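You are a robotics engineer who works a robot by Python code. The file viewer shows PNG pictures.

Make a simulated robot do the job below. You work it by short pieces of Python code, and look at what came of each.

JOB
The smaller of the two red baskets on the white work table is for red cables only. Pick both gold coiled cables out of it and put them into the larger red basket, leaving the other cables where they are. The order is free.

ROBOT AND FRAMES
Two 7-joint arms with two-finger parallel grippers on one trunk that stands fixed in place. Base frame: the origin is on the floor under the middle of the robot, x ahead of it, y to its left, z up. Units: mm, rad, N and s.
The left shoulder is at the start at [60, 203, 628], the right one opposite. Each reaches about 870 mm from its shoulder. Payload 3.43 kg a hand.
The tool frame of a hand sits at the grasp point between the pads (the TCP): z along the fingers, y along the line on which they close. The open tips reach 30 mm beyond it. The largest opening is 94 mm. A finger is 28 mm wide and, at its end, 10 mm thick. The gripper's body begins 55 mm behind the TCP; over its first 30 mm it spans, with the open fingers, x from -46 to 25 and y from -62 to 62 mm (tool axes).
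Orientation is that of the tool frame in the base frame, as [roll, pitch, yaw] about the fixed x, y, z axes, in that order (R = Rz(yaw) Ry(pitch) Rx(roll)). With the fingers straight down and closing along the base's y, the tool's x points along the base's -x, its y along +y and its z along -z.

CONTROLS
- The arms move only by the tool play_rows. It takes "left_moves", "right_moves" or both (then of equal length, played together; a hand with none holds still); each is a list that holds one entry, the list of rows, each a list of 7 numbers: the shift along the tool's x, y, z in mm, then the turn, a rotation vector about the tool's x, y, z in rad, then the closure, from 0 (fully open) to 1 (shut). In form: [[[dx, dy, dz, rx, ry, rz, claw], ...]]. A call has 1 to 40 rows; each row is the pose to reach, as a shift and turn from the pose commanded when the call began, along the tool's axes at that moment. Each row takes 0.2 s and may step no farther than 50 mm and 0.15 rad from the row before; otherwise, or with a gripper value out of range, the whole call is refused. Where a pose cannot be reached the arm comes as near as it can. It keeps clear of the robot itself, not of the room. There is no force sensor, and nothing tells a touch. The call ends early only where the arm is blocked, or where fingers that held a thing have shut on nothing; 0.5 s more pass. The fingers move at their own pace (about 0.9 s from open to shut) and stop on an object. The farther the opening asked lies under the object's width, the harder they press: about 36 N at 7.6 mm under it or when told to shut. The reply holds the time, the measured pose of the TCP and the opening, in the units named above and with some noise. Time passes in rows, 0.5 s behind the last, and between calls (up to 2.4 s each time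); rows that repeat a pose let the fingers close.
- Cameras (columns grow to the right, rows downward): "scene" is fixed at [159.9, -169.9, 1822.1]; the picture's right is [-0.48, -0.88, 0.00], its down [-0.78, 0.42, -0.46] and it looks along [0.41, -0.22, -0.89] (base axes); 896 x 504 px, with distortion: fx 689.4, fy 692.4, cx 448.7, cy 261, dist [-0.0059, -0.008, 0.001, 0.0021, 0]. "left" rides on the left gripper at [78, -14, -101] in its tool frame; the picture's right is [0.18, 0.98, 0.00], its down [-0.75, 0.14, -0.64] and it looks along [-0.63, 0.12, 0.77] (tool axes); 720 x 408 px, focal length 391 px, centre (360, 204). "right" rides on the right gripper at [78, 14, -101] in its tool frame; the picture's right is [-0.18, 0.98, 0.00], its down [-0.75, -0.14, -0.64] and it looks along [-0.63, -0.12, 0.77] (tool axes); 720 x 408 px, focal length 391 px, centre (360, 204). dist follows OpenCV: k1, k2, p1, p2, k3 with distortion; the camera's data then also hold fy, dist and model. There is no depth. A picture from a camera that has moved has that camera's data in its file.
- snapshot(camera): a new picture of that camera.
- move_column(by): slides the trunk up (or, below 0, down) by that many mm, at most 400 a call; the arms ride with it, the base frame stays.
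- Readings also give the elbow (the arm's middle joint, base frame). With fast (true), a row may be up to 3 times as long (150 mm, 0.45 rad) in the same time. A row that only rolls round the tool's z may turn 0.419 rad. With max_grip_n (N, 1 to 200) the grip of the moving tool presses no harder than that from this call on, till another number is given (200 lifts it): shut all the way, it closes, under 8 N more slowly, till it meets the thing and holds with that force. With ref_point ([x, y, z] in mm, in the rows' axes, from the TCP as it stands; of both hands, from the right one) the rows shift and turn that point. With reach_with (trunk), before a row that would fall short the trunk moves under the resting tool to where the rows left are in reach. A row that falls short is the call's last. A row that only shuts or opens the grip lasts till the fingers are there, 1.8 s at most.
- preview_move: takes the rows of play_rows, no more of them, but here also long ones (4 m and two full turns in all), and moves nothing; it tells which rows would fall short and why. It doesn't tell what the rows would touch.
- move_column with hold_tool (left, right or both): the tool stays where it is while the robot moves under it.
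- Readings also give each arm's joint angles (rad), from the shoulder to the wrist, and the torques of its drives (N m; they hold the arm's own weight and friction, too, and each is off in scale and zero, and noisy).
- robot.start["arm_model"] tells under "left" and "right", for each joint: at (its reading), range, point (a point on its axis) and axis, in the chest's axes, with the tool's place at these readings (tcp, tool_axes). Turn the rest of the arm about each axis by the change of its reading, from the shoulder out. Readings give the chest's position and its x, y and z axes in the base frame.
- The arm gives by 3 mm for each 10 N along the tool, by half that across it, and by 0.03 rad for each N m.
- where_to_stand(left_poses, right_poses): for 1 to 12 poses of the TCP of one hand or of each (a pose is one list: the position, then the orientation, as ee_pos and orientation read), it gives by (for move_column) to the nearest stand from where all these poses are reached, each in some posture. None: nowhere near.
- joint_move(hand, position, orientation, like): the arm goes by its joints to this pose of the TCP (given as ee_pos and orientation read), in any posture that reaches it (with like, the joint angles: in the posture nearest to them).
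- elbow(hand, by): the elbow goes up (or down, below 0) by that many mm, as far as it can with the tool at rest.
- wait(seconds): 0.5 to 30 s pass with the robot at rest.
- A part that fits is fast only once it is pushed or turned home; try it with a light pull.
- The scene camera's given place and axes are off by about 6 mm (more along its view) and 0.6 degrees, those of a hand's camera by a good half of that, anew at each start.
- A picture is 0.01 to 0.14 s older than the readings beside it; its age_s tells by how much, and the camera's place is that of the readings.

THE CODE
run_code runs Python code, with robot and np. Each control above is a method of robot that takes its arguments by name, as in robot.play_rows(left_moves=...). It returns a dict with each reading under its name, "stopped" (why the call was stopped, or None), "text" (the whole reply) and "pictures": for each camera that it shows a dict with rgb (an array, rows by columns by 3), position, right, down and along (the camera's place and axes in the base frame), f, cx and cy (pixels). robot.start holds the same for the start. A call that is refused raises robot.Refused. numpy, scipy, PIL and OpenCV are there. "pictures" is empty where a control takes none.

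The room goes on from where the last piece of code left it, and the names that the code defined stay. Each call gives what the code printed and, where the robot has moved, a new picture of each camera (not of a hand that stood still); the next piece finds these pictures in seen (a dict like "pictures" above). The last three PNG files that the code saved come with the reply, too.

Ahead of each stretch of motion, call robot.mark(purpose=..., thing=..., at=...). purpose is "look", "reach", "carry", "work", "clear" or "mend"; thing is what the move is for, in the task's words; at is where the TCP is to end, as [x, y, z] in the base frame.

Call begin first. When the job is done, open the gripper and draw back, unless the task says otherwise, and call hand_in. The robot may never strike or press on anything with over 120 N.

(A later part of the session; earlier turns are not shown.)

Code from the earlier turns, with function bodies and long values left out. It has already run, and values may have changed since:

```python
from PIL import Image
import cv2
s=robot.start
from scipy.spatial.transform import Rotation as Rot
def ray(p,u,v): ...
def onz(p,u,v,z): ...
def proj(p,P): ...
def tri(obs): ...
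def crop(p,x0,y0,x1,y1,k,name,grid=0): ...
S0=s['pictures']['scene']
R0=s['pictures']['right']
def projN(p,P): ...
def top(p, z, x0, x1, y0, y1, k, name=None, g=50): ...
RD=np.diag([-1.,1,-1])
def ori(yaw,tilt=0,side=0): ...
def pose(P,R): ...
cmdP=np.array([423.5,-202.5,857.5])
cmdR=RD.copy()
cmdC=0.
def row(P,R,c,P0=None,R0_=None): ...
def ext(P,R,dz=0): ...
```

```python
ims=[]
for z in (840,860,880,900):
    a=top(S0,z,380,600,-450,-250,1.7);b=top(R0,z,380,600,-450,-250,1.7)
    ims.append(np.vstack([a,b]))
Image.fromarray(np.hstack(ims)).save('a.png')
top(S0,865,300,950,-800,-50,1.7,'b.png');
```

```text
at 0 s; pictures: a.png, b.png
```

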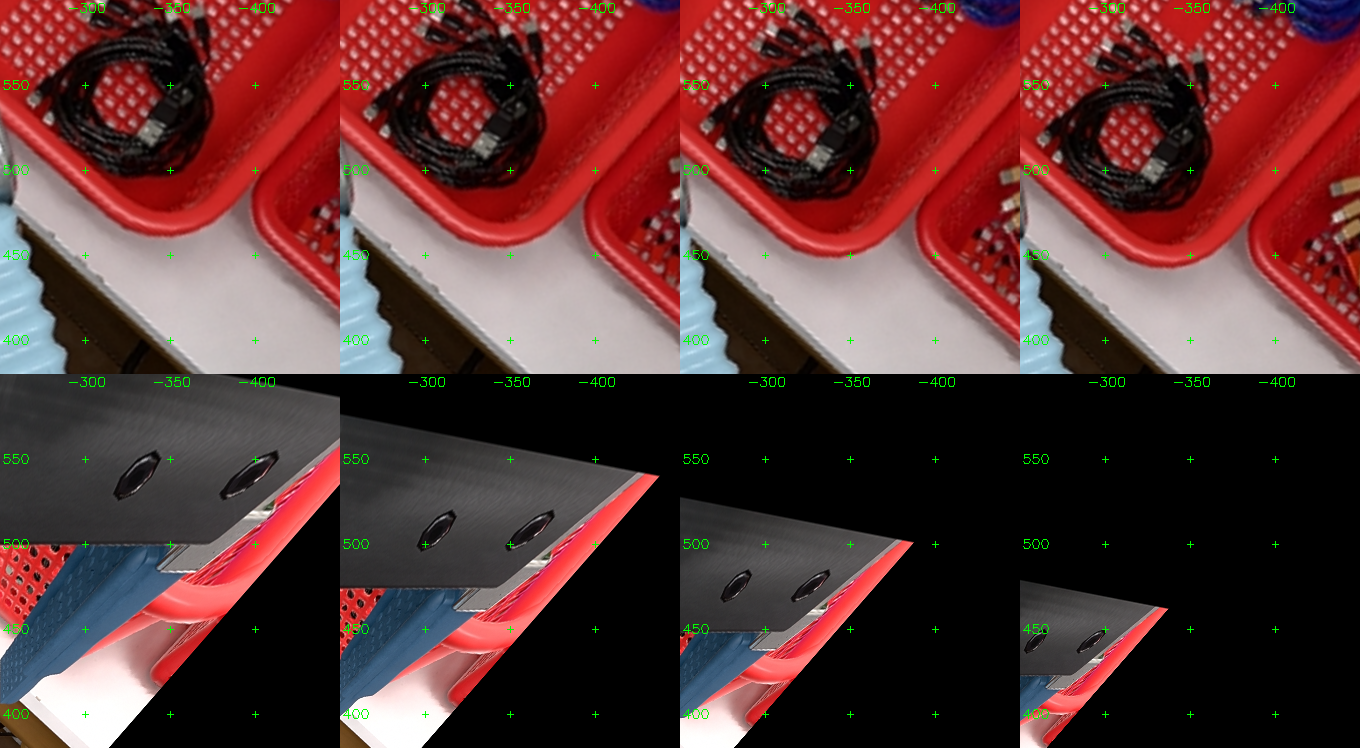

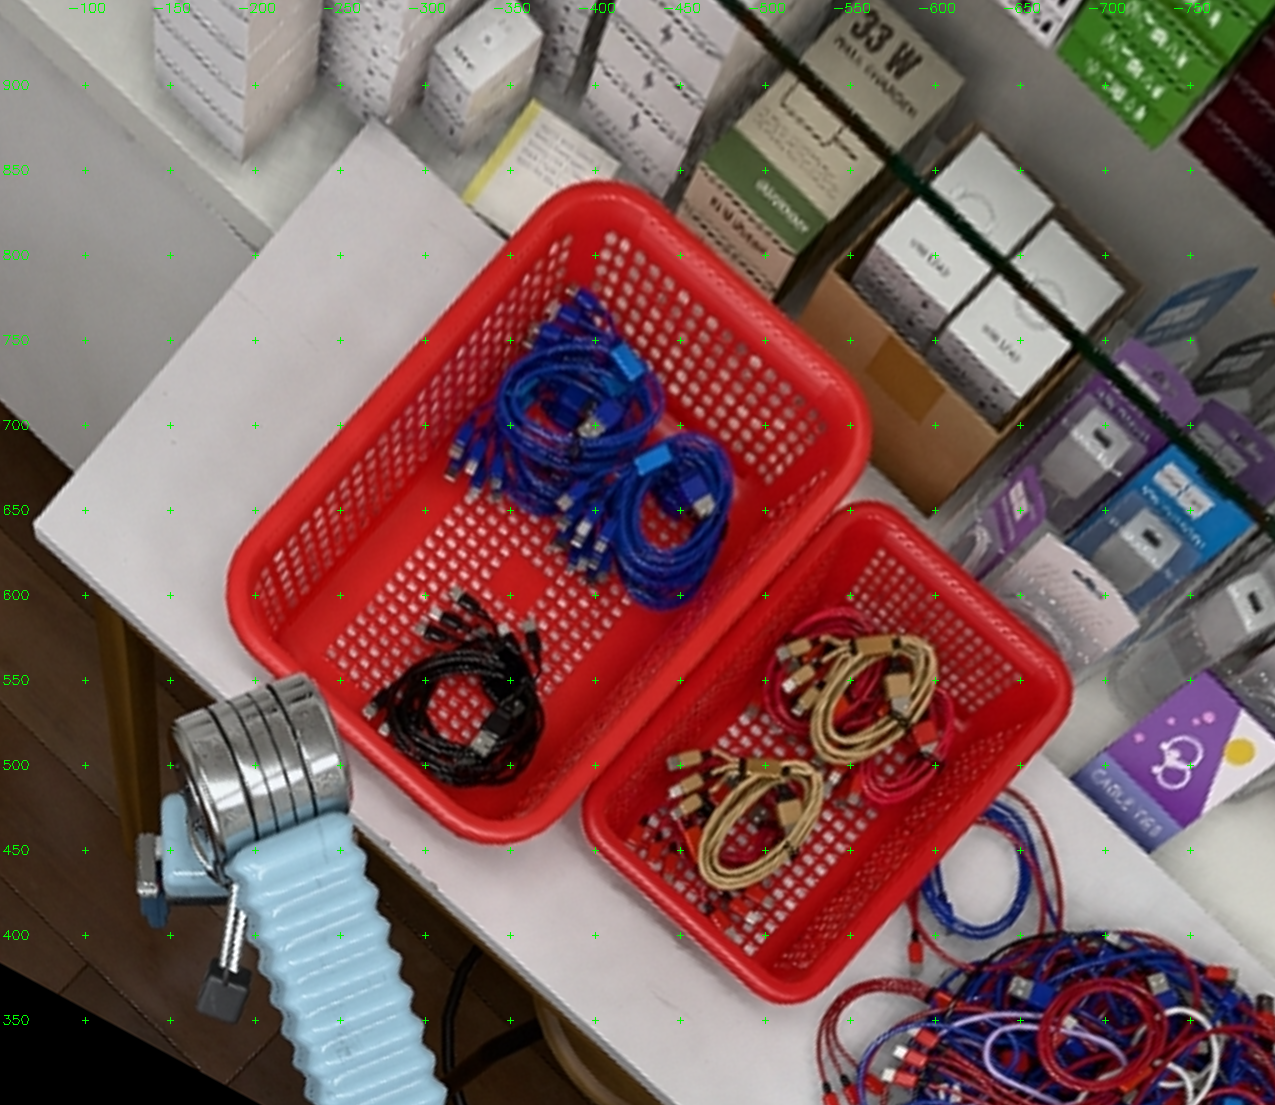

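```python
from scipy.interpolate import PchipInterpolator
def plan(wps,v=42,w=0.12,minrows=2):
    # wps: list of (P,R,claw); smooth, eased path from the commanded pose
    K=np.array([[0,0,0,0,0,0,cmdC]]+[row(*q) for q in wps])
    d=np.diff(K,axis=0)
    L=np.maximum(np.maximum(np.linalg.norm(d[:,:3],axis=1)/v,np.linalg.norm(d[:,3:6],axis=1)/w),1e-3)
    T=np.r_[0,np.cumsum(L)]
    f=PchipInterpolator(T,K,axis=0)
    n=max(minrows,int(np.ceil(T[-1])))
    while True:
        sp=np.minimum(1,np.minimum(np.arange(1,n+1),np.arange(n,0,-1))/2.5)
        rows=f(np.cumsum(sp)/sp.sum()*T[-1])
        dd=np.diff(np.vstack([K[0],rows]),axis=0)
        if np.linalg.norm(dd[:,:3],axis=1).max()<=v*1.1 and np.linalg.norm(dd[:,3:6],axis=1).max()<=w*1.1: break
        n+=1
    rows[:,6]=np.clip(rows[:,6],0,1)
    return rows.tolist()
def show(r):
    print({k:r[k] for k in r if k.startswith('right') or k in('stopped','t','chest position')})
def go(wps,kw={},**a):
    global cmdP,cmdR,cmdC,last
    rows=plan(wps,**a)
    pv=robot.preview_move(right_moves=[rows])['text']
    if 'every row is in reach' not in pv:
        print('NOT MOVED',pv);return None
    last=robot.play_rows(right_moves=[rows],**kw)
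    cmdP,cmdR,cmdC=np.array(wps[-1][0],float),wps[-1][1],wps[-1][2]
    show(last);return last
robot.mark(purpose='reach',thing='near gold coiled cable in the smaller red basket',at=[440,-480,912])
r=robot.move_column(by=65);show(r)
cmdP=np.array(r['right_ee_pos'])
r=go([((440,-480,912),ori(-38,5),0.2)])
```

```text
{'stopped': None, 't': 1.4, 'right_ee_pos': [425.2, -202.4, 920.6], 'right_orientation': [-3.141, -0.001, 3.141], 'right_grip_width': 93.9, 'right_joint angles': [-0.105, 0.14, 0.335, 1.318, -0.374, 1.829, 0.37], 'right_joint torques': [-3.63, -8.09, 3.21, -5.98, 0.03, 0.07, -0.01], 'right_elbow': [139.4, -299.9, 1014.6], 'chest position': [1.6, -0.7, 691.9]}
{'stopped': None, 't': 4.3, 'right_ee_pos': [436.1, -483.3, 914.8], 'right_orientation': [-3.141, 0.089, 2.481], 'right_grip_width': 75.9, 'right_joint angles': [0.279, 0.194, -0.007, 0.949, -0.374, 1.791, 0.243], 'right_joint torques': [-2.8, -11.83, 2.26, -6.18, 0.06, -0.03, -0.03], 'right_elbow': [157.2, -342.2, 992.9], "right joints allow a turn about the tool's z of": [2.793, -3.316], 'chest position': [1.5, -1.2, 691.9]}
at 4 s; pictures: scene, right, left
```

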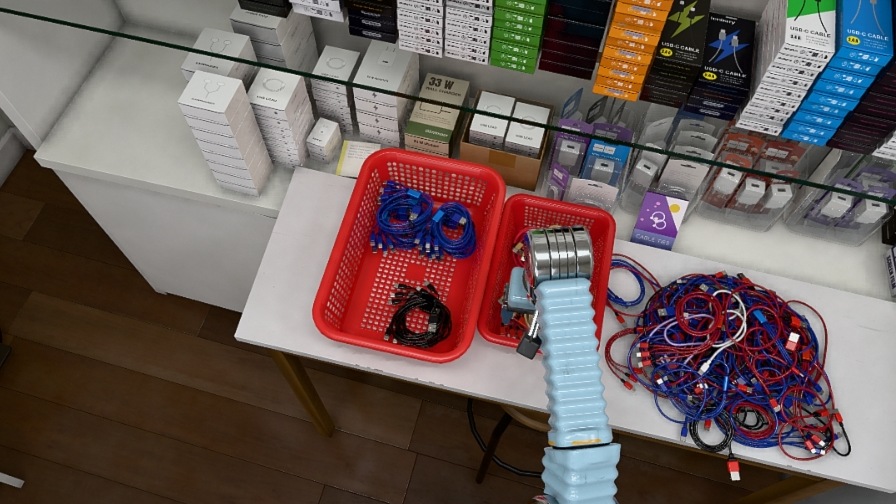

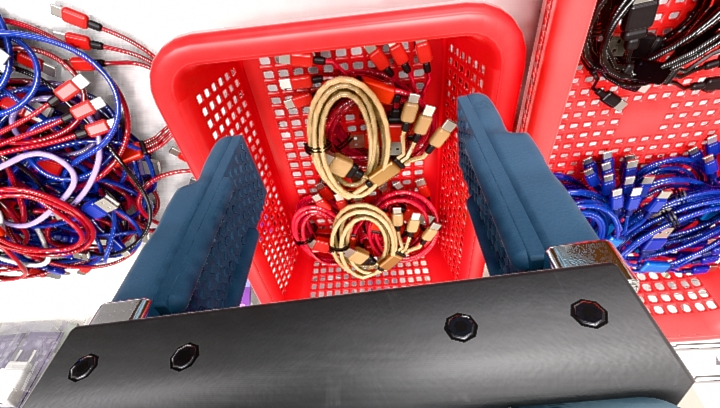

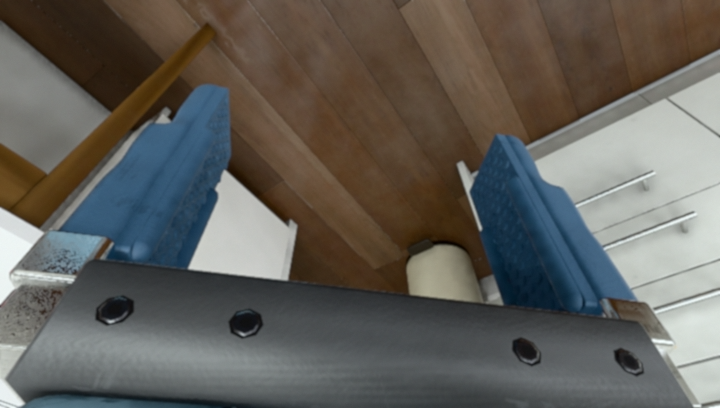

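```python
def avgshot(cam='right',n=8):
    rs=[robot.snapshot(camera=cam) for _ in range(n)]
    ps=[r['pictures'][cam] for r in rs]
    p=dict(ps[0])
    for k in('position','right','down','along'): p[k]=np.mean([q[k] for q in ps],0)
    p['rgb']=np.mean([q['rgb'] for q in ps],0).round().astype('u1')
    print('cam',p['position'].round(1),np.std([q['position'] for q in ps],0).round(2))
    if 'right_ee_pos' in rs[0]:
        E=np.array([r['right_ee_pos'] for r in rs]);p['ee']=E.mean(0);print('ee',E.mean(0).round(1),E.std(0).round(2),'t',rs[-1].get('t'))
    return p
R1=avgshot()
crop(R1,270,35,470,210,6,'a.png',10)
crop(R1,280,170,460,300,7,'b.png',10)
crop(S0,492,218,592,348,9,'c.png',10)
```

```text
cam [ 377.6 -419.5 1008.5] [0. 0. 0.]
at 4 s; pictures: a.png, b.png, c.png
```

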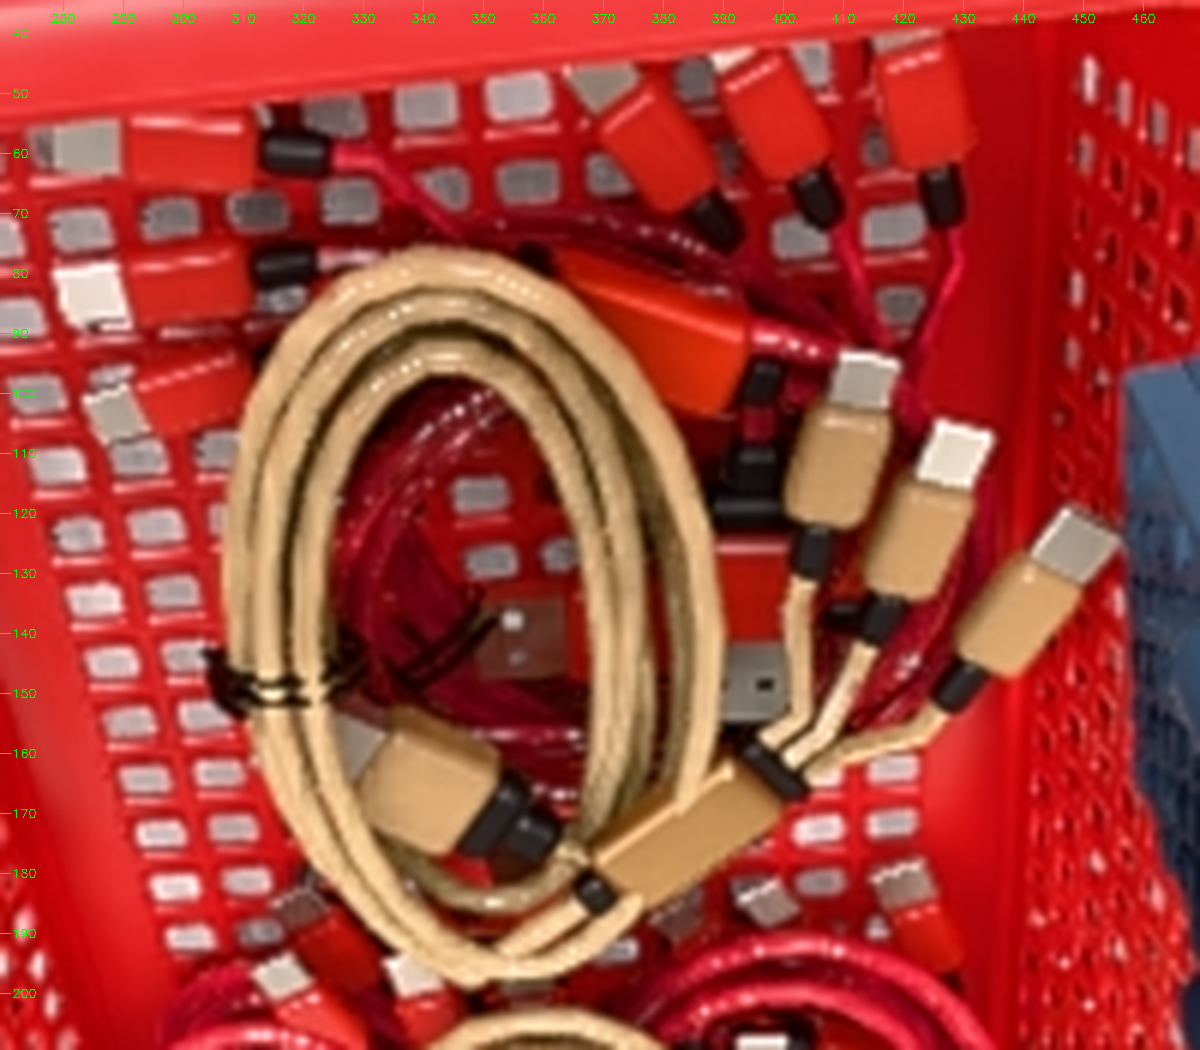

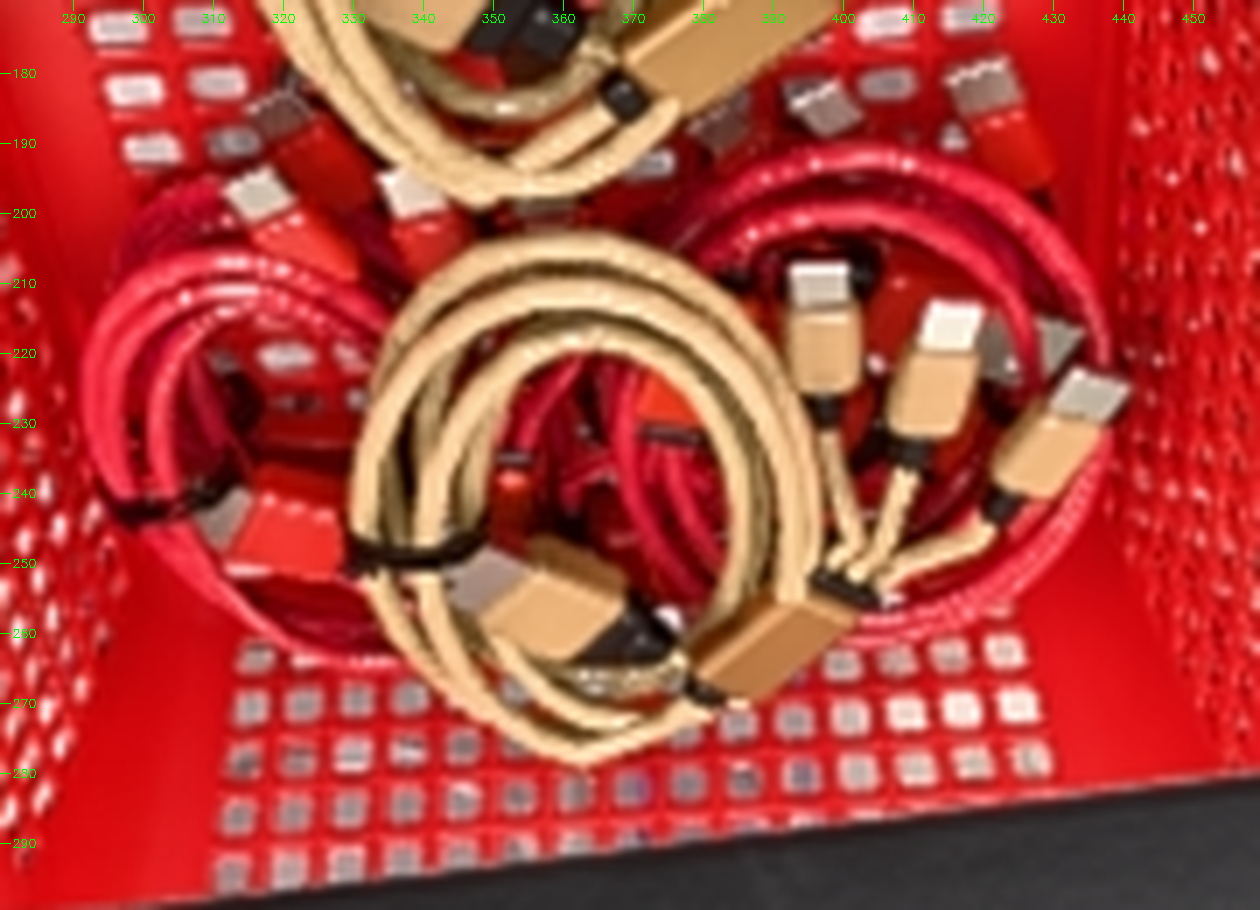

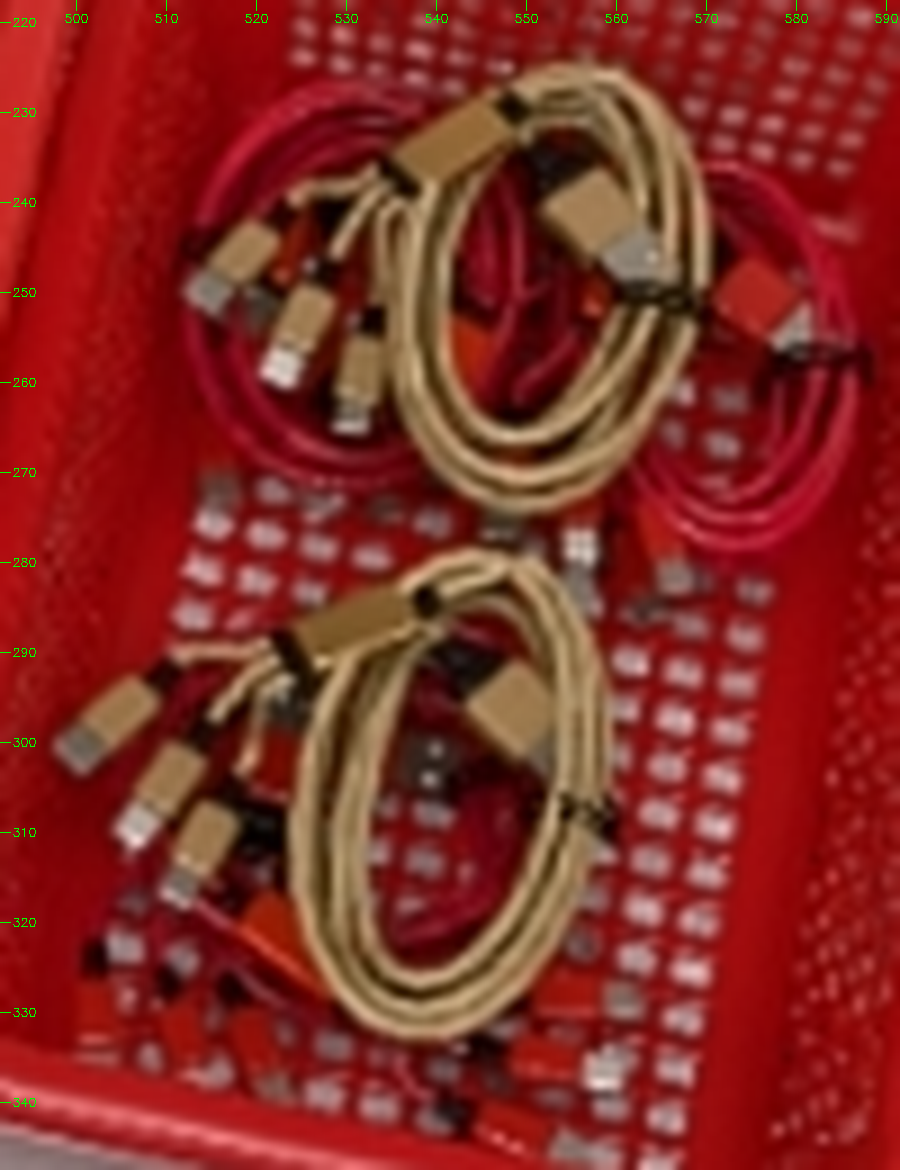

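```python
M={'n p1':((448.7,125.3),(500.2,300.8)),'n p2':((428.7,109.8),(506.7,309.3)),'n p3':((413.7,97.5),(511.3,315.9)),'n spl':((368.7,183.2),(538.9,284.2)),'n tie':((315.3,149.8),(556.5,307.7)),'n usb':((341.2,167),(548.2,296.4)),'red usb':((354.8,137.8),(539.3,303.9)),'red plug':((284.8,83.7),(558.5,336.4)),
'f p1':((435.2,225.9),(514.8,249.7)),'f p2':((415.2,215.6),(522.9,258.4)),'f p3':((396.6,209.9),(530.6,263.6)),'f usb':((348.8,252.4),(561.7,245.8)),'f tie':((338.1,248.5),(565.4,250.5)),'f spl':((379.9,268.4),(548.2,229.2)),'red tie':((300,242.3),(583,257)),'red usb2':((311,243),(579.5,253.5)),'red wplug':((338,196.5),(556,278))}
for k,(a,b) in M.items(): print(k,tri([(R1,*a),(S0,*b)]))
a=top(R1,800,400,650,-680,-430,3,g=20);b=top(S0,800,400,650,-680,-430,3,g=20)
Image.fromarray(np.hstack([a,b])).save('a.png')
```

```text
n p1 (array([ 540.2, -487.2,  756.9]), [10.0, 10.0])
n p2 (array([ 524. , -491.2,  748.5]), [9.9, 9.9])
n p3 (array([ 511.6, -493.7,  741.9]), [9.9, 9.9])
n spl (array([ 508.1, -538.3,  812. ]), [10.4, 10.4])
n tie (array([ 449.8, -523.1,  846.2]), [6.9, 6.9])
n usb (array([ 476.2, -530.6,  830.5]), [9.0, 9.0])
red usb (array([ 478.8, -519.9,  808.8]), [9.8, 9.8])
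red plug (array([ 404.3, -485.2,  883.9]), [1.4, 1.4])
f p1 (array([ 594.1, -548.6,  788.3]), [11.4, 11.4])
f p2 (array([ 571.6, -550.7,  790.1]), [11.2, 11.2])
f p3 (array([ 555.3, -555.5,  791.9]), [11.2, 11.2])
f usb (array([ 551.3, -610.4,  807. ]), [10.1, 10.1])
f tie (array([ 538.7, -608.7,  811.1]), [10.2, 10.2])
f spl (array([ 591.7, -612.6,  801.3]), [11.7, 11.7])
red tie (array([ 513.7, -626.4,  809.5]), [10.5, 10.5])
red usb2 (array([ 525.5, -629. ,  801.4]), [10.2, 10.2])
red wplug (array([ 505.5, -569.2,  805.1]), [9.9, 9.9])
at 4 s; pictures: a.png
```

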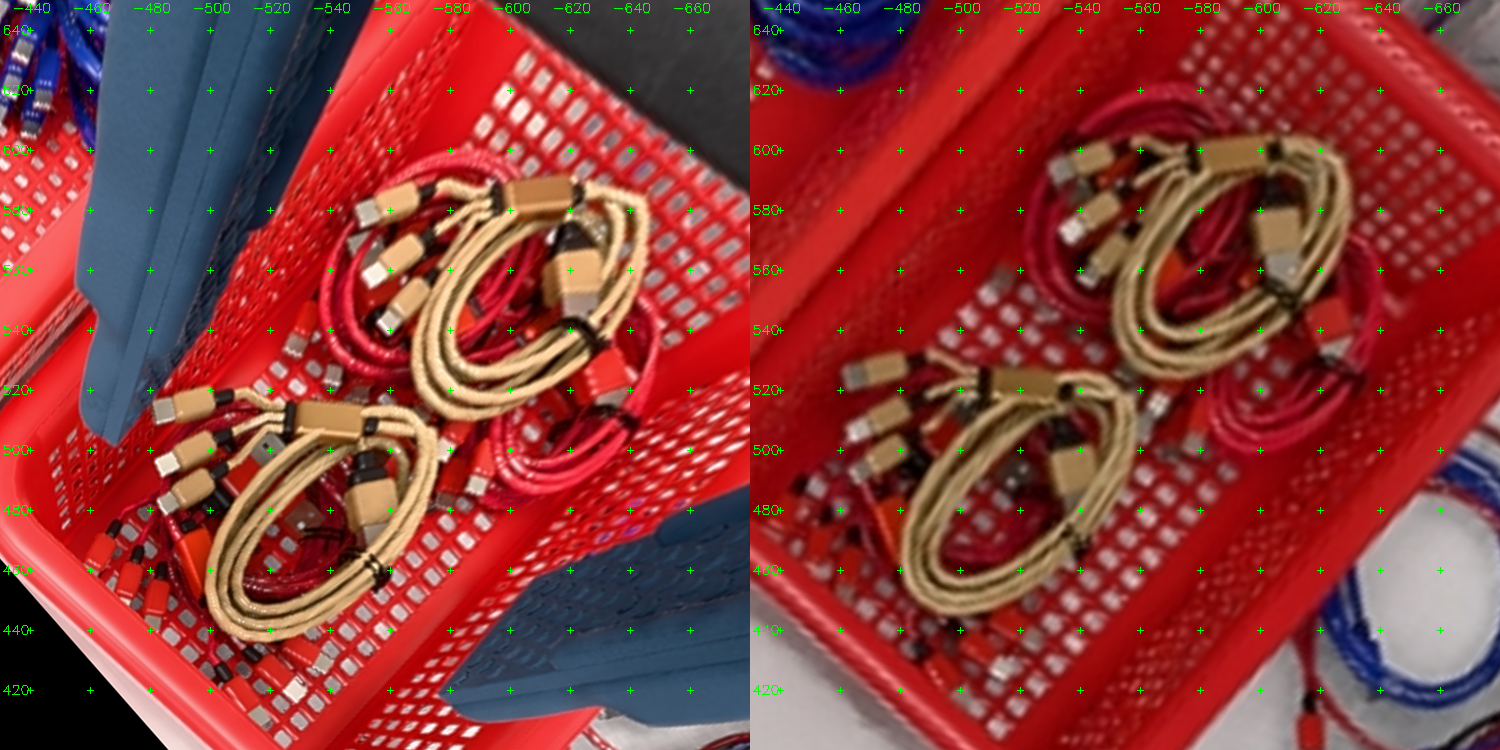

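```python
def match(p,q,z,box=(250,750,-850,-300),k=2,hw=14,sr=30,step=14,thr=0.8,blur=(1.6,0.5),off=(0,0)):
    x0,x1,y0,y1=box
    a=top(p,z,*box,k,g=0).astype('f4');b=top(q,z,*box,k,g=0).astype('f4')
    va=(a.sum(2)>0)
    a=cv2.GaussianBlur(a[...,1],(0,0),blur[0]);b=cv2.GaussianBlur(b[...,1],(0,0),blur[1])
    pts=cv2.goodFeaturesToTrack(a,600,0.02,step,blockSize=7)[:,0].astype(int)
    out=[]
    for u,v in pts:
        U,V=u+off[0],v+off[1]
        if min(u,v)<hw or min(U,V)<hw+sr or max(u,U)+hw+sr>=a.shape[1] or max(v,V)+hw+sr>=a.shape[0]: continue
        if not va[v-hw:v+hw+1,u-hw:u+hw+1].all(): continue
        c=cv2.matchTemplate(b[V-hw-sr:V+hw+sr+1,U-hw-sr:U+hw+sr+1],a[v-hw:v+hw+1,u-hw:u+hw+1],cv2.TM_CCOEFF_NORMED)
        j,i=np.unravel_index(c.argmax(),c.shape)
        if c[j,i]<thr or i in(0,2*sr) or j in(0,2*sr): continue
        c2=c.copy();c2[max(0,j-6):j+7,max(0,i-6):i+7]=-1
        if c2.max()>c[j,i]-0.12: continue
        di=0.5*(c[j,i-1]-c[j,i+1])/(c[j,i-1]-2*c[j,i]+c[j,i+1]);dj=0.5*(c[j-1,i]-c[j+1,i])/(c[j-1,i]-2*c[j,i]+c[j+1,i])
        A=[x1-v/k,y1-u/k,z];B=[x1-(V+j+dj-sr)/k,y1-(U+i+di-sr)/k,z]
        out.append((proj(p,A),proj(q,B)))
    return out
mm=match(R1,S0,785,off=(-32,-22),sr=26)
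print(len(mm))
from scipy.optimize import least_squares
def adj(p,d):
    q=dict(p);Q=Rot.from_rotvec(d[3:]).as_matrix()
    A=np.stack([p['right'],p['down'],p['along']],1);U,_,Vt=np.linalg.svd(A);A=Q@U@Vt
    q['position']=np.array(p['position'])+d[:3];q['right'],q['down'],q['along']=A.T
    return q
def adjmount(p,m):
    A=np.stack([p['right'],p['down'],p['along']],1)
    return adj(p,np.r_[A@m[:3],A@m[3:]])
def triw(obs):
    P=tri(obs)[0]
    rs=[ray(*o) for o in obs]
    A=np.zeros((3,3));b=np.zeros(3)
    for (o,d),ob in zip(rs,obs):
        w=(ob[0]['f']/max(60,np.linalg.norm(P-o)))**2*(4 if 'dist' in ob[0] else 1)
        Mx=(np.eye(3)-np.outer(d,d))*w;A+=Mx;b+=Mx@o
    return np.linalg.solve(A,b)
def BA(cams,tracks,extra=None):
    names=[n for n in cams if n!='S']
    def build(x):
        C={'S':adj(cams['S'],x[:6]*np.array([6,6,8,.0105,.0105,.0105]))}
        m=x[6:12]*np.array([3,3,3.5,.006,.006,.006])
        for i,n in enumerate(names): C[n]=adj(adjmount(cams[n],m),x[12+6*i:18+6*i]*np.array([1.3,1.3,1.3,.002,.002,.002]))
        return C,m
    def res(x):
        C,m=build(x);e=[]
        for t in tracks:
            P=triw([(C[n],*uv) for n,uv in t.items()])
            for n,uv in t.items(): e.append((proj(C[n],P)-uv)/(0.4 if n=='S' else 0.9))
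        e=np.concatenate(e);e=np.sign(e)*np.sqrt(2*np.log1p(e*e/2))
        return np.r_[e,x,extra(C,m) if extra else []]
    o=least_squares(res,np.zeros(12+6*len(names)),diff_step=None,x_scale=1,max_nfev=30,jac=lambda x:(lambda r0:np.stack([(res(x+1e-2*e)-r0)/1e-2 for e in np.eye(len(x))],1))(res(x)))
    print('x',o.x.round(2),'cost',o.cost)
    return build(o.x)
T1=[{'R1':np.array(a),'S':np.array(b)} for a,b in list(M.values())+mm]+[{'R0':np.array([163,155]),'S':np.array([441.5,384.5])}]
C,m=BA({'S':S0,'R0':R0,'R1':R1},T1)
for k,(a,b) in M.items(): print(k,tri([(C['R1'],*a),(C['S'],*b)]))
v=R1['rgb'].copy()
for a,b in mm:
    P,e=tri([(C['R1'],*a),(C['S'],*b)]);cv2.circle(v,tuple(a.astype(int)),2,(0,255,0),-1);cv2.putText(v,str(int(P[2])),tuple(a.astype(int)),0,.3,(0,120,0),1)
Image.fromarray(v).resize((1440,816)).save('a.png')
crop(R1,190,120,290,220,8,'b.png',10);crop(R1,440,80,540,180,8,'c.png',10)
```

```text
70
x [ 0.65 -0.26  0.59 -0.72  1.01 -0.9   0.69 -0.63 -0.38  1.14  0.68  0.14
 -0.36 -0.16 -0.07 -0.03  0.13 -0.11  0.36  0.33  0.    0.33  0.    0.24] cost 35.770495848314155
n p1 (array([ 519.8, -481.6,  788.9]), [0.1, 0.1])
n p2 (array([ 502.5, -483.6,  786.4]), [0.1, 0.1])
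n p3 (array([ 489.2, -484.3,  785.5]), [0.1, 0.1])
n spl (array([ 514.4, -553.6,  788.9]), [0.0, 0.0])
n tie (array([ 465.7, -556.2,  787.5]), [0.6, 0.6])
n usb (array([ 488. , -554.3,  790.4]), [0.2, 0.2])
red usb (array([ 493.1, -544.9,  760. ]), [0.1, 0.1])
red plug (array([ 426.3, -538.1,  769.2]), [0.0, 0.0])
f p1 (array([ 589.7, -553. ,  787.6]), [0.0, 0.0])
f p2 (array([ 569.8, -557.1,  785.1]), [0.1, 0.1])
f p3 (array([ 556.5, -564.9,  781.2]), [0.0, 0.0])
f usb (array([ 557.7, -627.5,  787.2]), [0.4, 0.4])
f tie (array([ 546. , -627.7,  788.8]), [0.1, 0.1])
f spl (array([ 595.4, -625.3,  788. ]), [0.5, 0.5])
red tie (array([ 523. , -651.9,  779.4]), [1.6, 1.6])
red usb2 (array([ 534.7, -653.2,  772.7]), [0.7, 0.7])
red wplug (array([ 515.8, -591.7,  771.7]), [0.2, 0.2])
at 4 s; pictures: a.png, b.png, c.png
```

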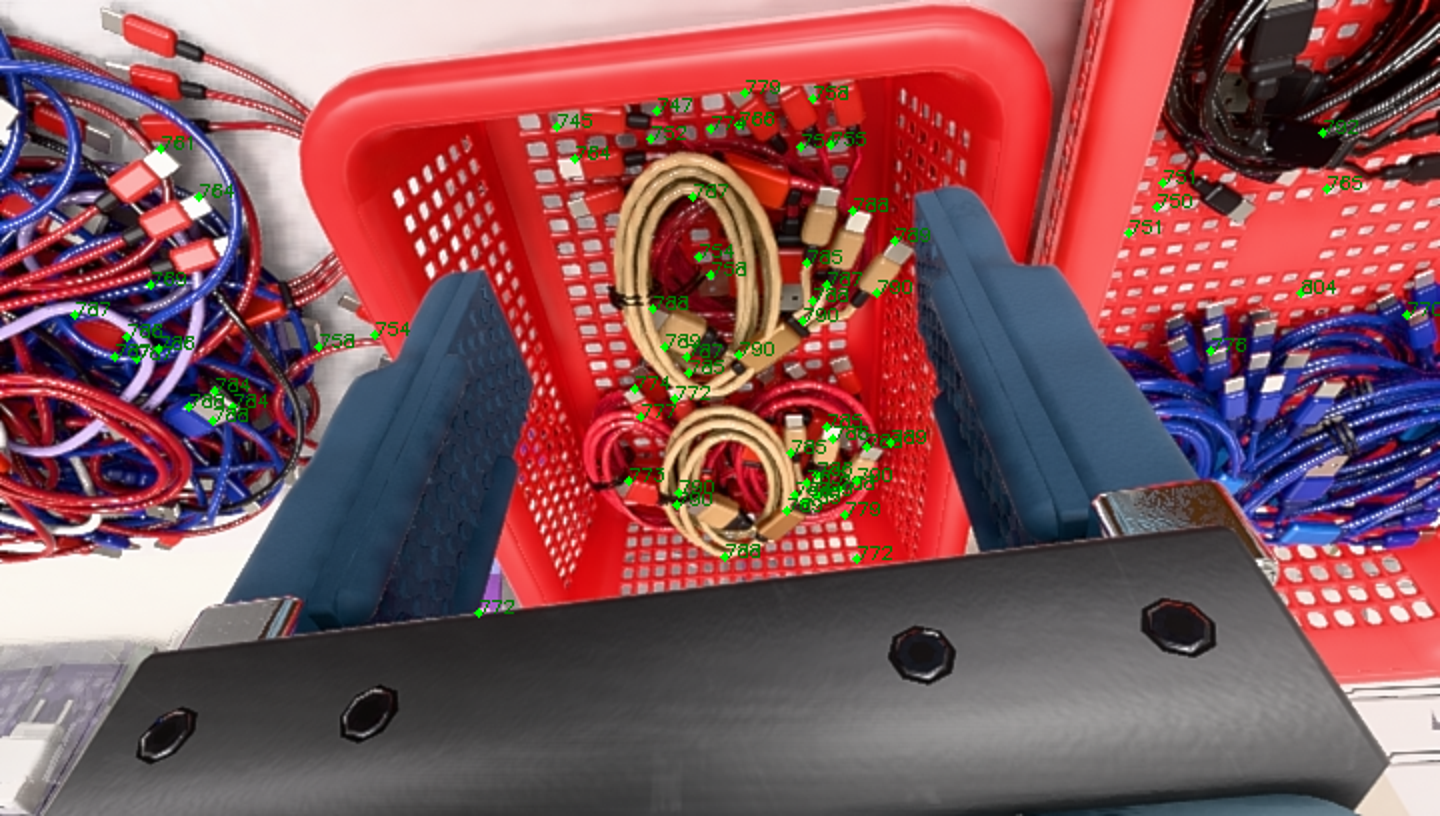

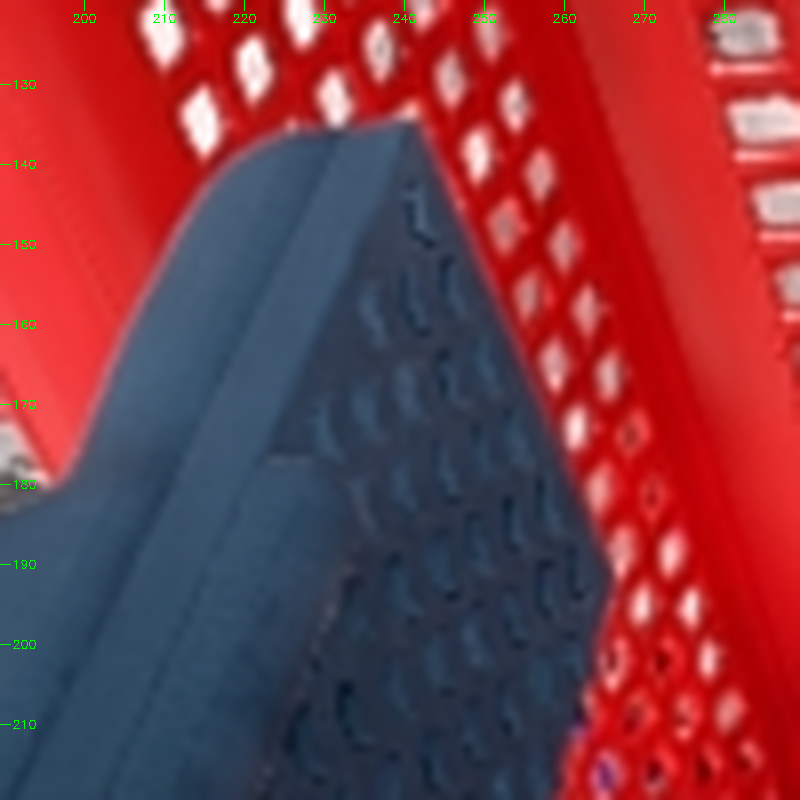

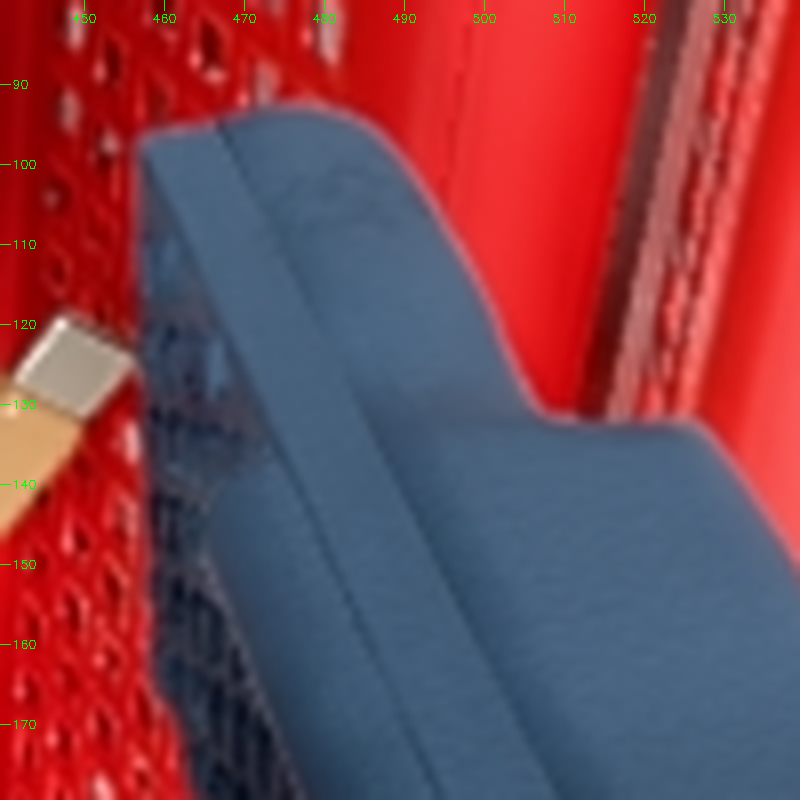

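```python
def tool_of(r):
    return np.array(r['right_ee_pos']),Rot.from_euler('xyz',r['right_orientation']).as_matrix()
r1=last
E1,Q1=tool_of(r1)
TC=dict(R1);TC['position']=Q1.T@(R1['position']-E1)
for k in('right','down','along'):TC[k]=Q1.T@R1[k]
print({k:TC[k].round(3) for k in('position','right','down','along')})
E0,Q0=tool_of(s);print(Q0.T@(R0['position']-E0),[ (Q0.T@R0[k]).round(3) for k in('right','down','along')])
print(seen['right']['position'], r1['pictures'].keys())
print(robot.snapshot(camera='right')['text'])
TC['position']=np.array([78,14,-101.])
for cam in (TC,adjmount(TC,m)):
    print([onz(cam,*uv,30).round(1).tolist() for uv in [(241.5,134.5),(266,192),(457,97),(459,165),(218.5,139),(245.5,195),(483.5,92),(483,162)]])
crop(R0,180,120,280,220,8,'b.png',10);crop(R0,460,80,560,180,8,'c.png',10)
```

```text
{'position': array([  76.674,   14.424, -100.923]), 'right': array([-0.184,  0.983,  0.003]), 'down': array([-0.755, -0.139, -0.641]), 'along': array([-0.629, -0.12 ,  0.768])}
[  76.10901239   12.99496301 -101.2316609 ] [array([-0.185,  0.983, -0.003]), array([-0.753, -0.144, -0.642]), array([-0.631, -0.117,  0.767])]
[ 377.6 -419.5 1008.5] dict_keys([])
taken
[[12.7, -44.5, 30.0], [-15.5, -44.6, 30.0], [13.0, 36.4, 30.0], [-16.5, 36.4, 30.0], [12.4, -53.9, 30.0], [-15.5, -53.8, 30.0], [13.2, 45.6, 30.0], [-16.8, 45.8, 30.0]]
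[[15.6, -40.9, 30.0], [-12.3, -40.9, 30.0], [15.9, 39.5, 30.0], [-13.3, 39.6, 30.0], [15.4, -50.2, 30.0], [-12.2, -50.0, 30.0], [16.1, 48.7, 30.0], [-13.6, 49.0, 30.0]]
at 4 s; pictures: b.png, c.png
```

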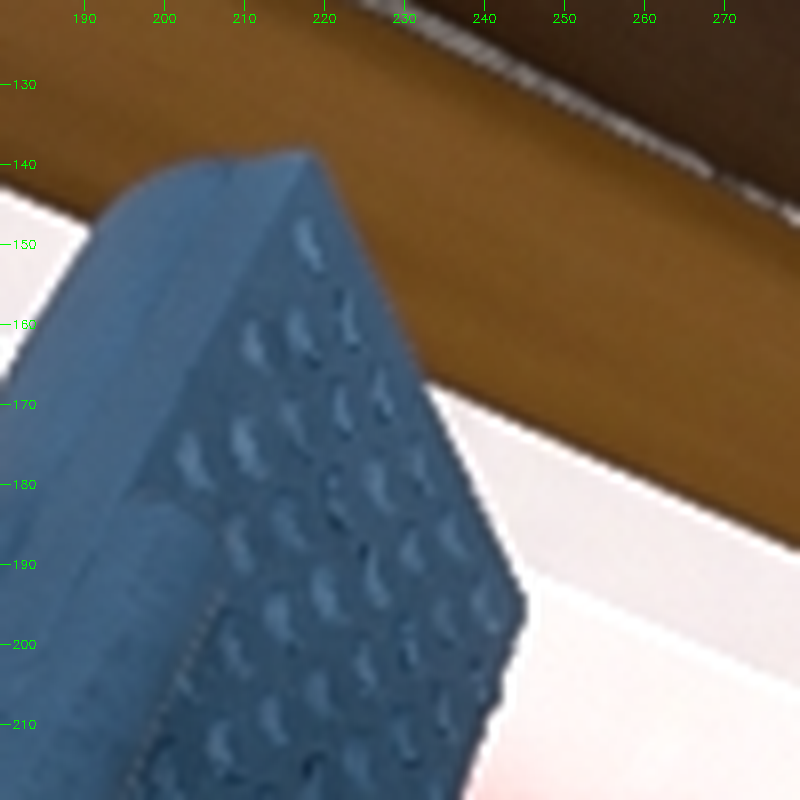

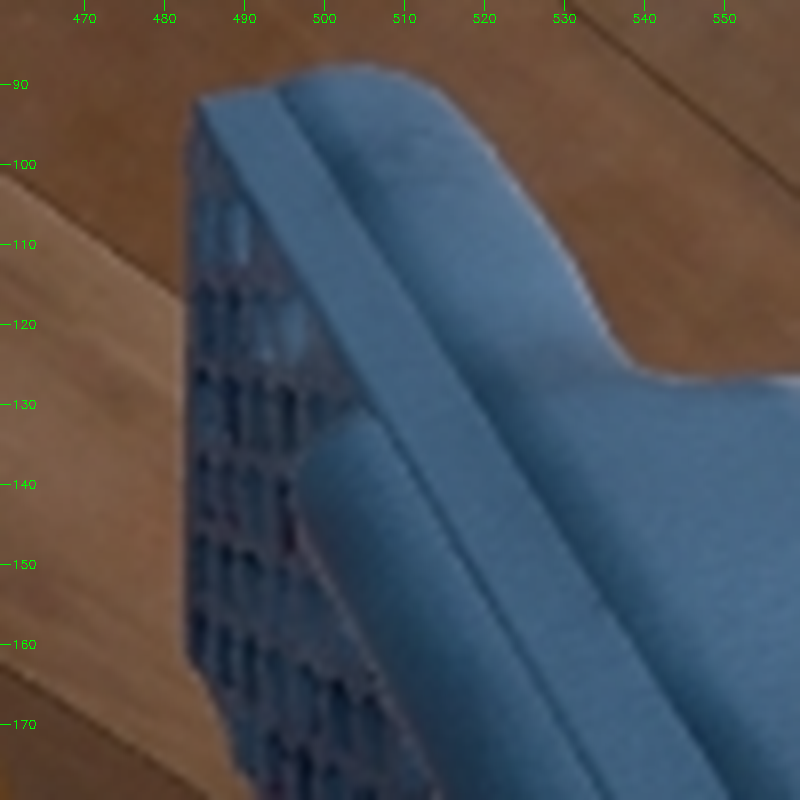

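```python
FT=[(241.5,134.5),(266,192),(457,97),(459,165),(218.5,138.5),(245.5,195),(484,92),(483,161.5)]
def fextra(C,m):
    cam=adjmount(TC,m);F=np.array([onz(cam,*uv,30) for uv in FT])
    return np.array([F[:,0].mean()/0.6,F[:,1].mean()/0.3,((F[0::2,0]-F[1::2,0]).mean()-28)/0.7,(F[[0,1,4,5],0].mean()-F[[2,3,6,7],0].mean())/0.4])
C,m=BA({'S':S0,'R0':R0,'R1':R1},T1,fextra)
for k,(a,b) in M.items(): print(k,tri([(C['R1'],*a),(C['S'],*b)]))
def foot(a,box,k,tip,R,op,col=(0,255,255)):
    x0,x1,y0,y1=box
    for sg in(-1,1):
        pts=[np.array(tip)+R@np.array([x,sg*(op/2+y),0]) for x,y in[(-14,0),(14,0),(14,12),(-14,12)]]
        cv2.polylines(a,[np.array([[(y1-p[1])*k,(x1-p[0])*k] for p in pts]).round().astype('i4')],True,col,1)
    return a
box=(410,630,-690,-460)
a=top(C['R1'],787,*box,5,g=20);b=top(C['S'],787,*box,5,g=20)
for im in(a,b):
    foot(im,box,5,(457,-541,780),ori(-52),28);foot(im,box,5,(534,-611,780),ori(-50,15),28)
Image.fromarray(a).save('a.png');Image.fromarray(b).save('b.png')
```

```text
x [ 0.84 -0.22  0.73 -0.79  1.01 -0.76  0.96 -0.33  0.1   1.17  0.77 -0.15
 -0.6  -0.26 -0.12 -0.06  0.22 -0.18  0.57  0.42  0.03  0.4  -0.11  0.21] cost 36.636294475075
n p1 (array([ 522.3, -482.3,  787.7]), [0.2, 0.2])
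n p2 (array([ 504.9, -484.3,  785.3]), [0.1, 0.1])
n p3 (array([ 491.6, -485. ,  784.4]), [0.1, 0.1])
n spl (array([ 517. , -554.5,  787.7]), [0.0, 0.0])
n tie (array([ 468.1, -557.1,  786.5]), [0.6, 0.6])
n usb (array([ 490.5, -555.2,  789.3]), [0.2, 0.2])
red usb (array([ 495.5, -545.8,  758.7]), [0.1, 0.1])
red plug (array([ 428.5, -539. ,  768.2]), [0.0, 0.0])
f p1 (array([ 592.4, -553.7,  786.4]), [0.0, 0.0])
f p2 (array([ 572.5, -557.9,  783.9]), [0.1, 0.1])
f p3 (array([ 559.1, -565.7,  780.1]), [0.0, 0.0])
f usb (array([ 560.5, -628.6,  786.1]), [0.4, 0.4])
f tie (array([ 548.8, -628.7,  787.7]), [0.1, 0.1])
f spl (array([ 598.3, -626.3,  786.9]), [0.5, 0.5])
red tie (array([ 525.7, -653. ,  778.2]), [1.6, 1.6])
red usb2 (array([ 537.5, -654.3,  771.5]), [0.8, 0.8])
red wplug (array([ 518.5, -592.8,  770.6]), [0.2, 0.2])
at 4 s; pictures: a.png, b.png
```

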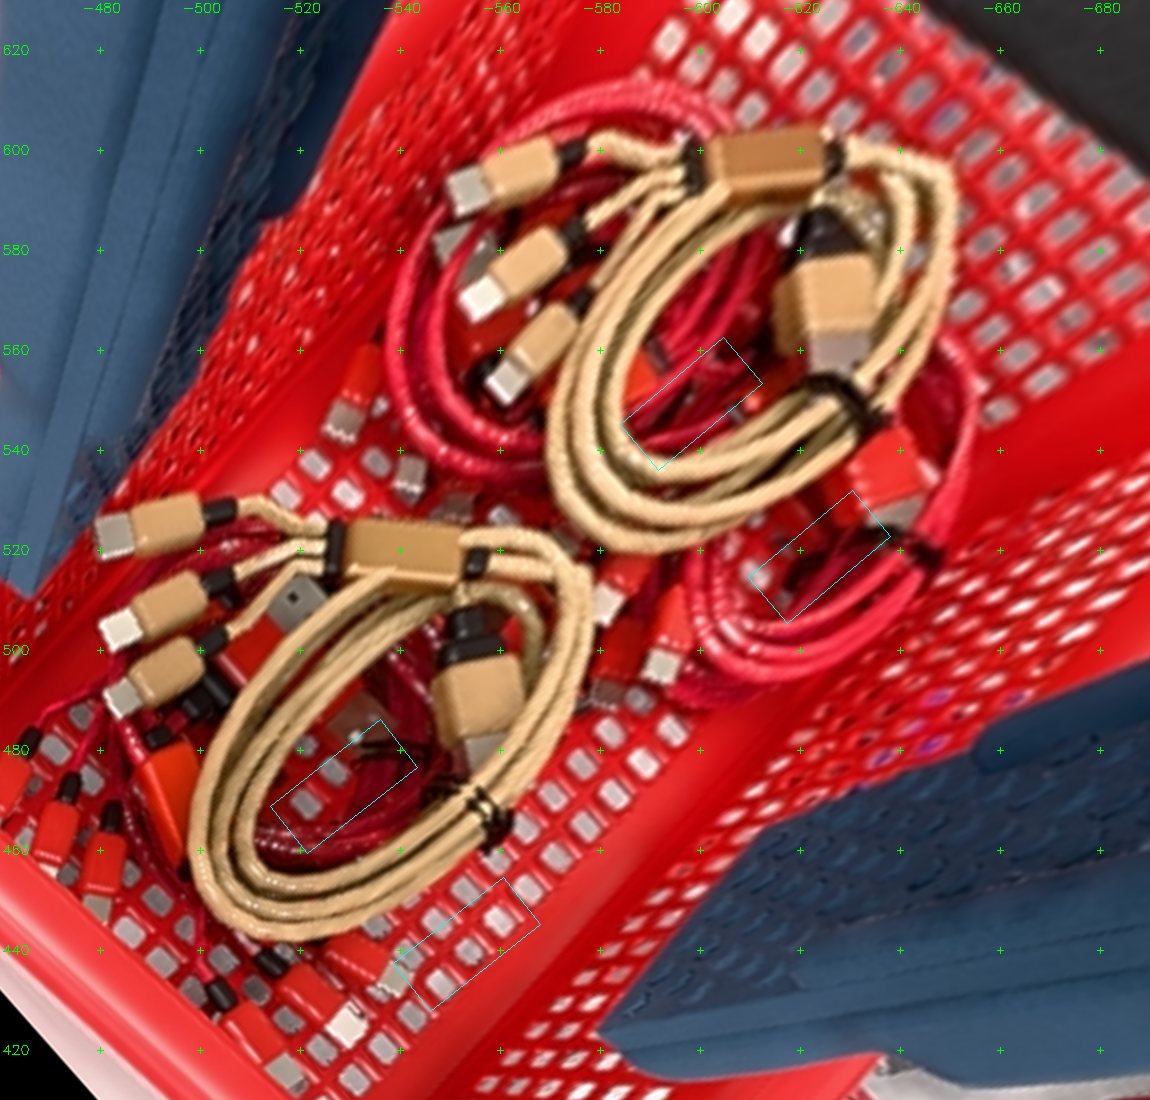

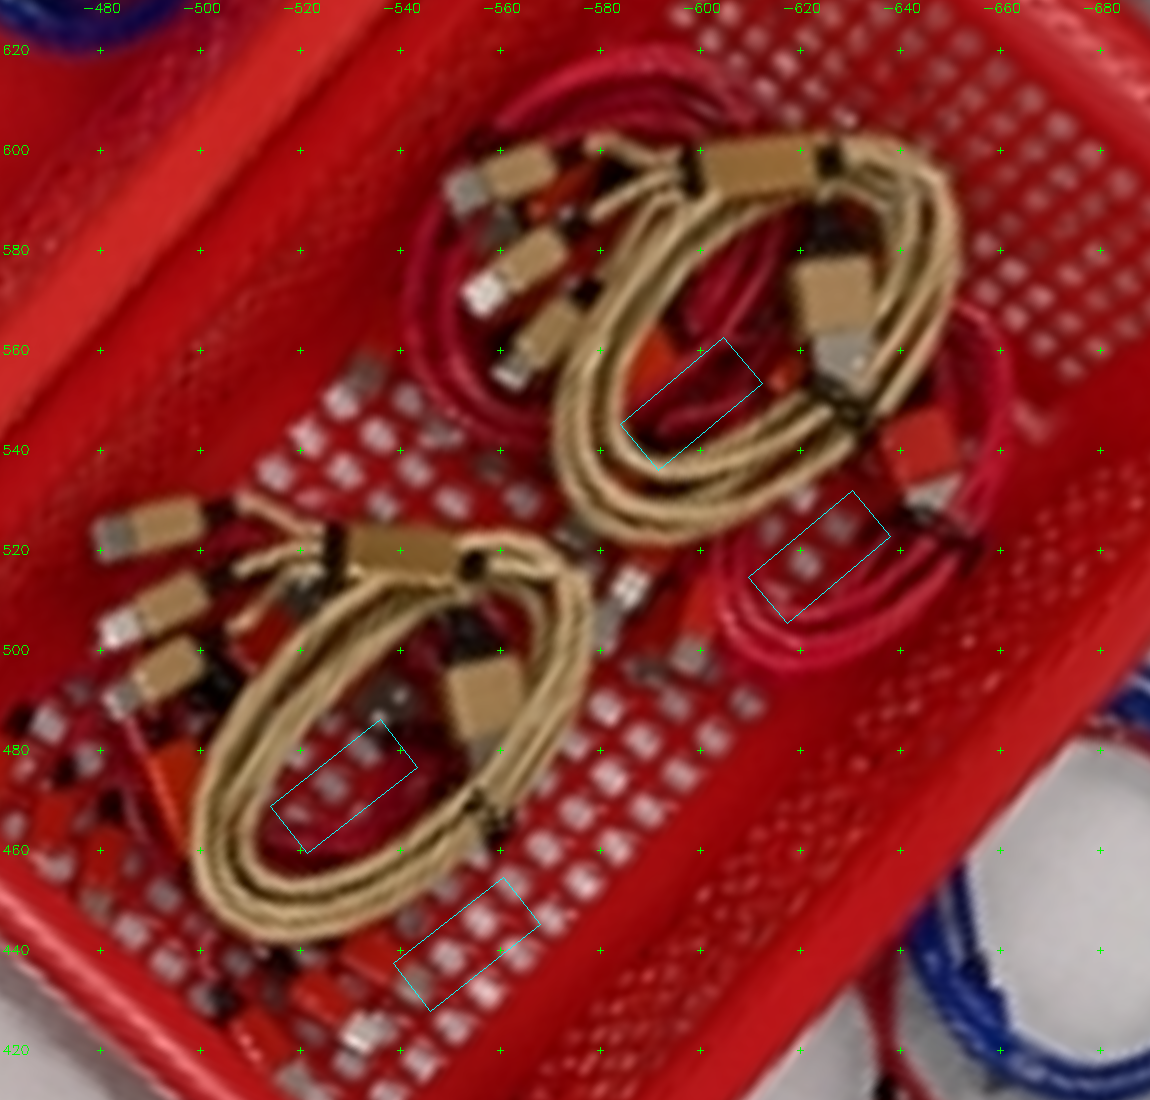

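```python
cmdP=np.array([437.7,-482.3,914.3])
log=[(cmdP.copy(),cmdR.copy(),last)]
Rg=ori(-54,3)
tip=np.array([457,-541,776.])
Pg=tip-30*Rg[:,2]
robot.mark(purpose='reach',thing='near gold coiled cable in the smaller red basket',at=Pg.tolist())
r=go([(Pg-42*Rg[:,2],Rg,0.72)],v=30)
log.append((cmdP.copy(),cmdR.copy(),last));print(cmdP)
R2=avgshot()
crop(R2,160,0,620,300,3,'a.png',20)
```

```text
{'stopped': None, 't': 5.6, 'right_ee_pos': [453.4, -534.8, 844.9], 'right_orientation': [-3.138, 0.047, 2.2], 'right_grip_width': 26.4, 'right_joint angles': [0.379, 0.298, -0.087, 0.963, -0.312, 1.67, 0.414], 'right_joint torques': [-3.76, -13.99, 1.81, -6.5, -0.01, -0.03, 0.03], 'right_elbow': [184.4, -358.5, 973.2], "right joints allow a turn about the tool's z of": [2.618, -3.491], 'chest position': [1.6, -1.2, 691.9]}
[ 454.78511417 -537.95147118  847.9013265 ]
cam [ 417.7 -460.1  942. ] [0. 0. 0.]
at 6 s; pictures: scene, right, a.png
```

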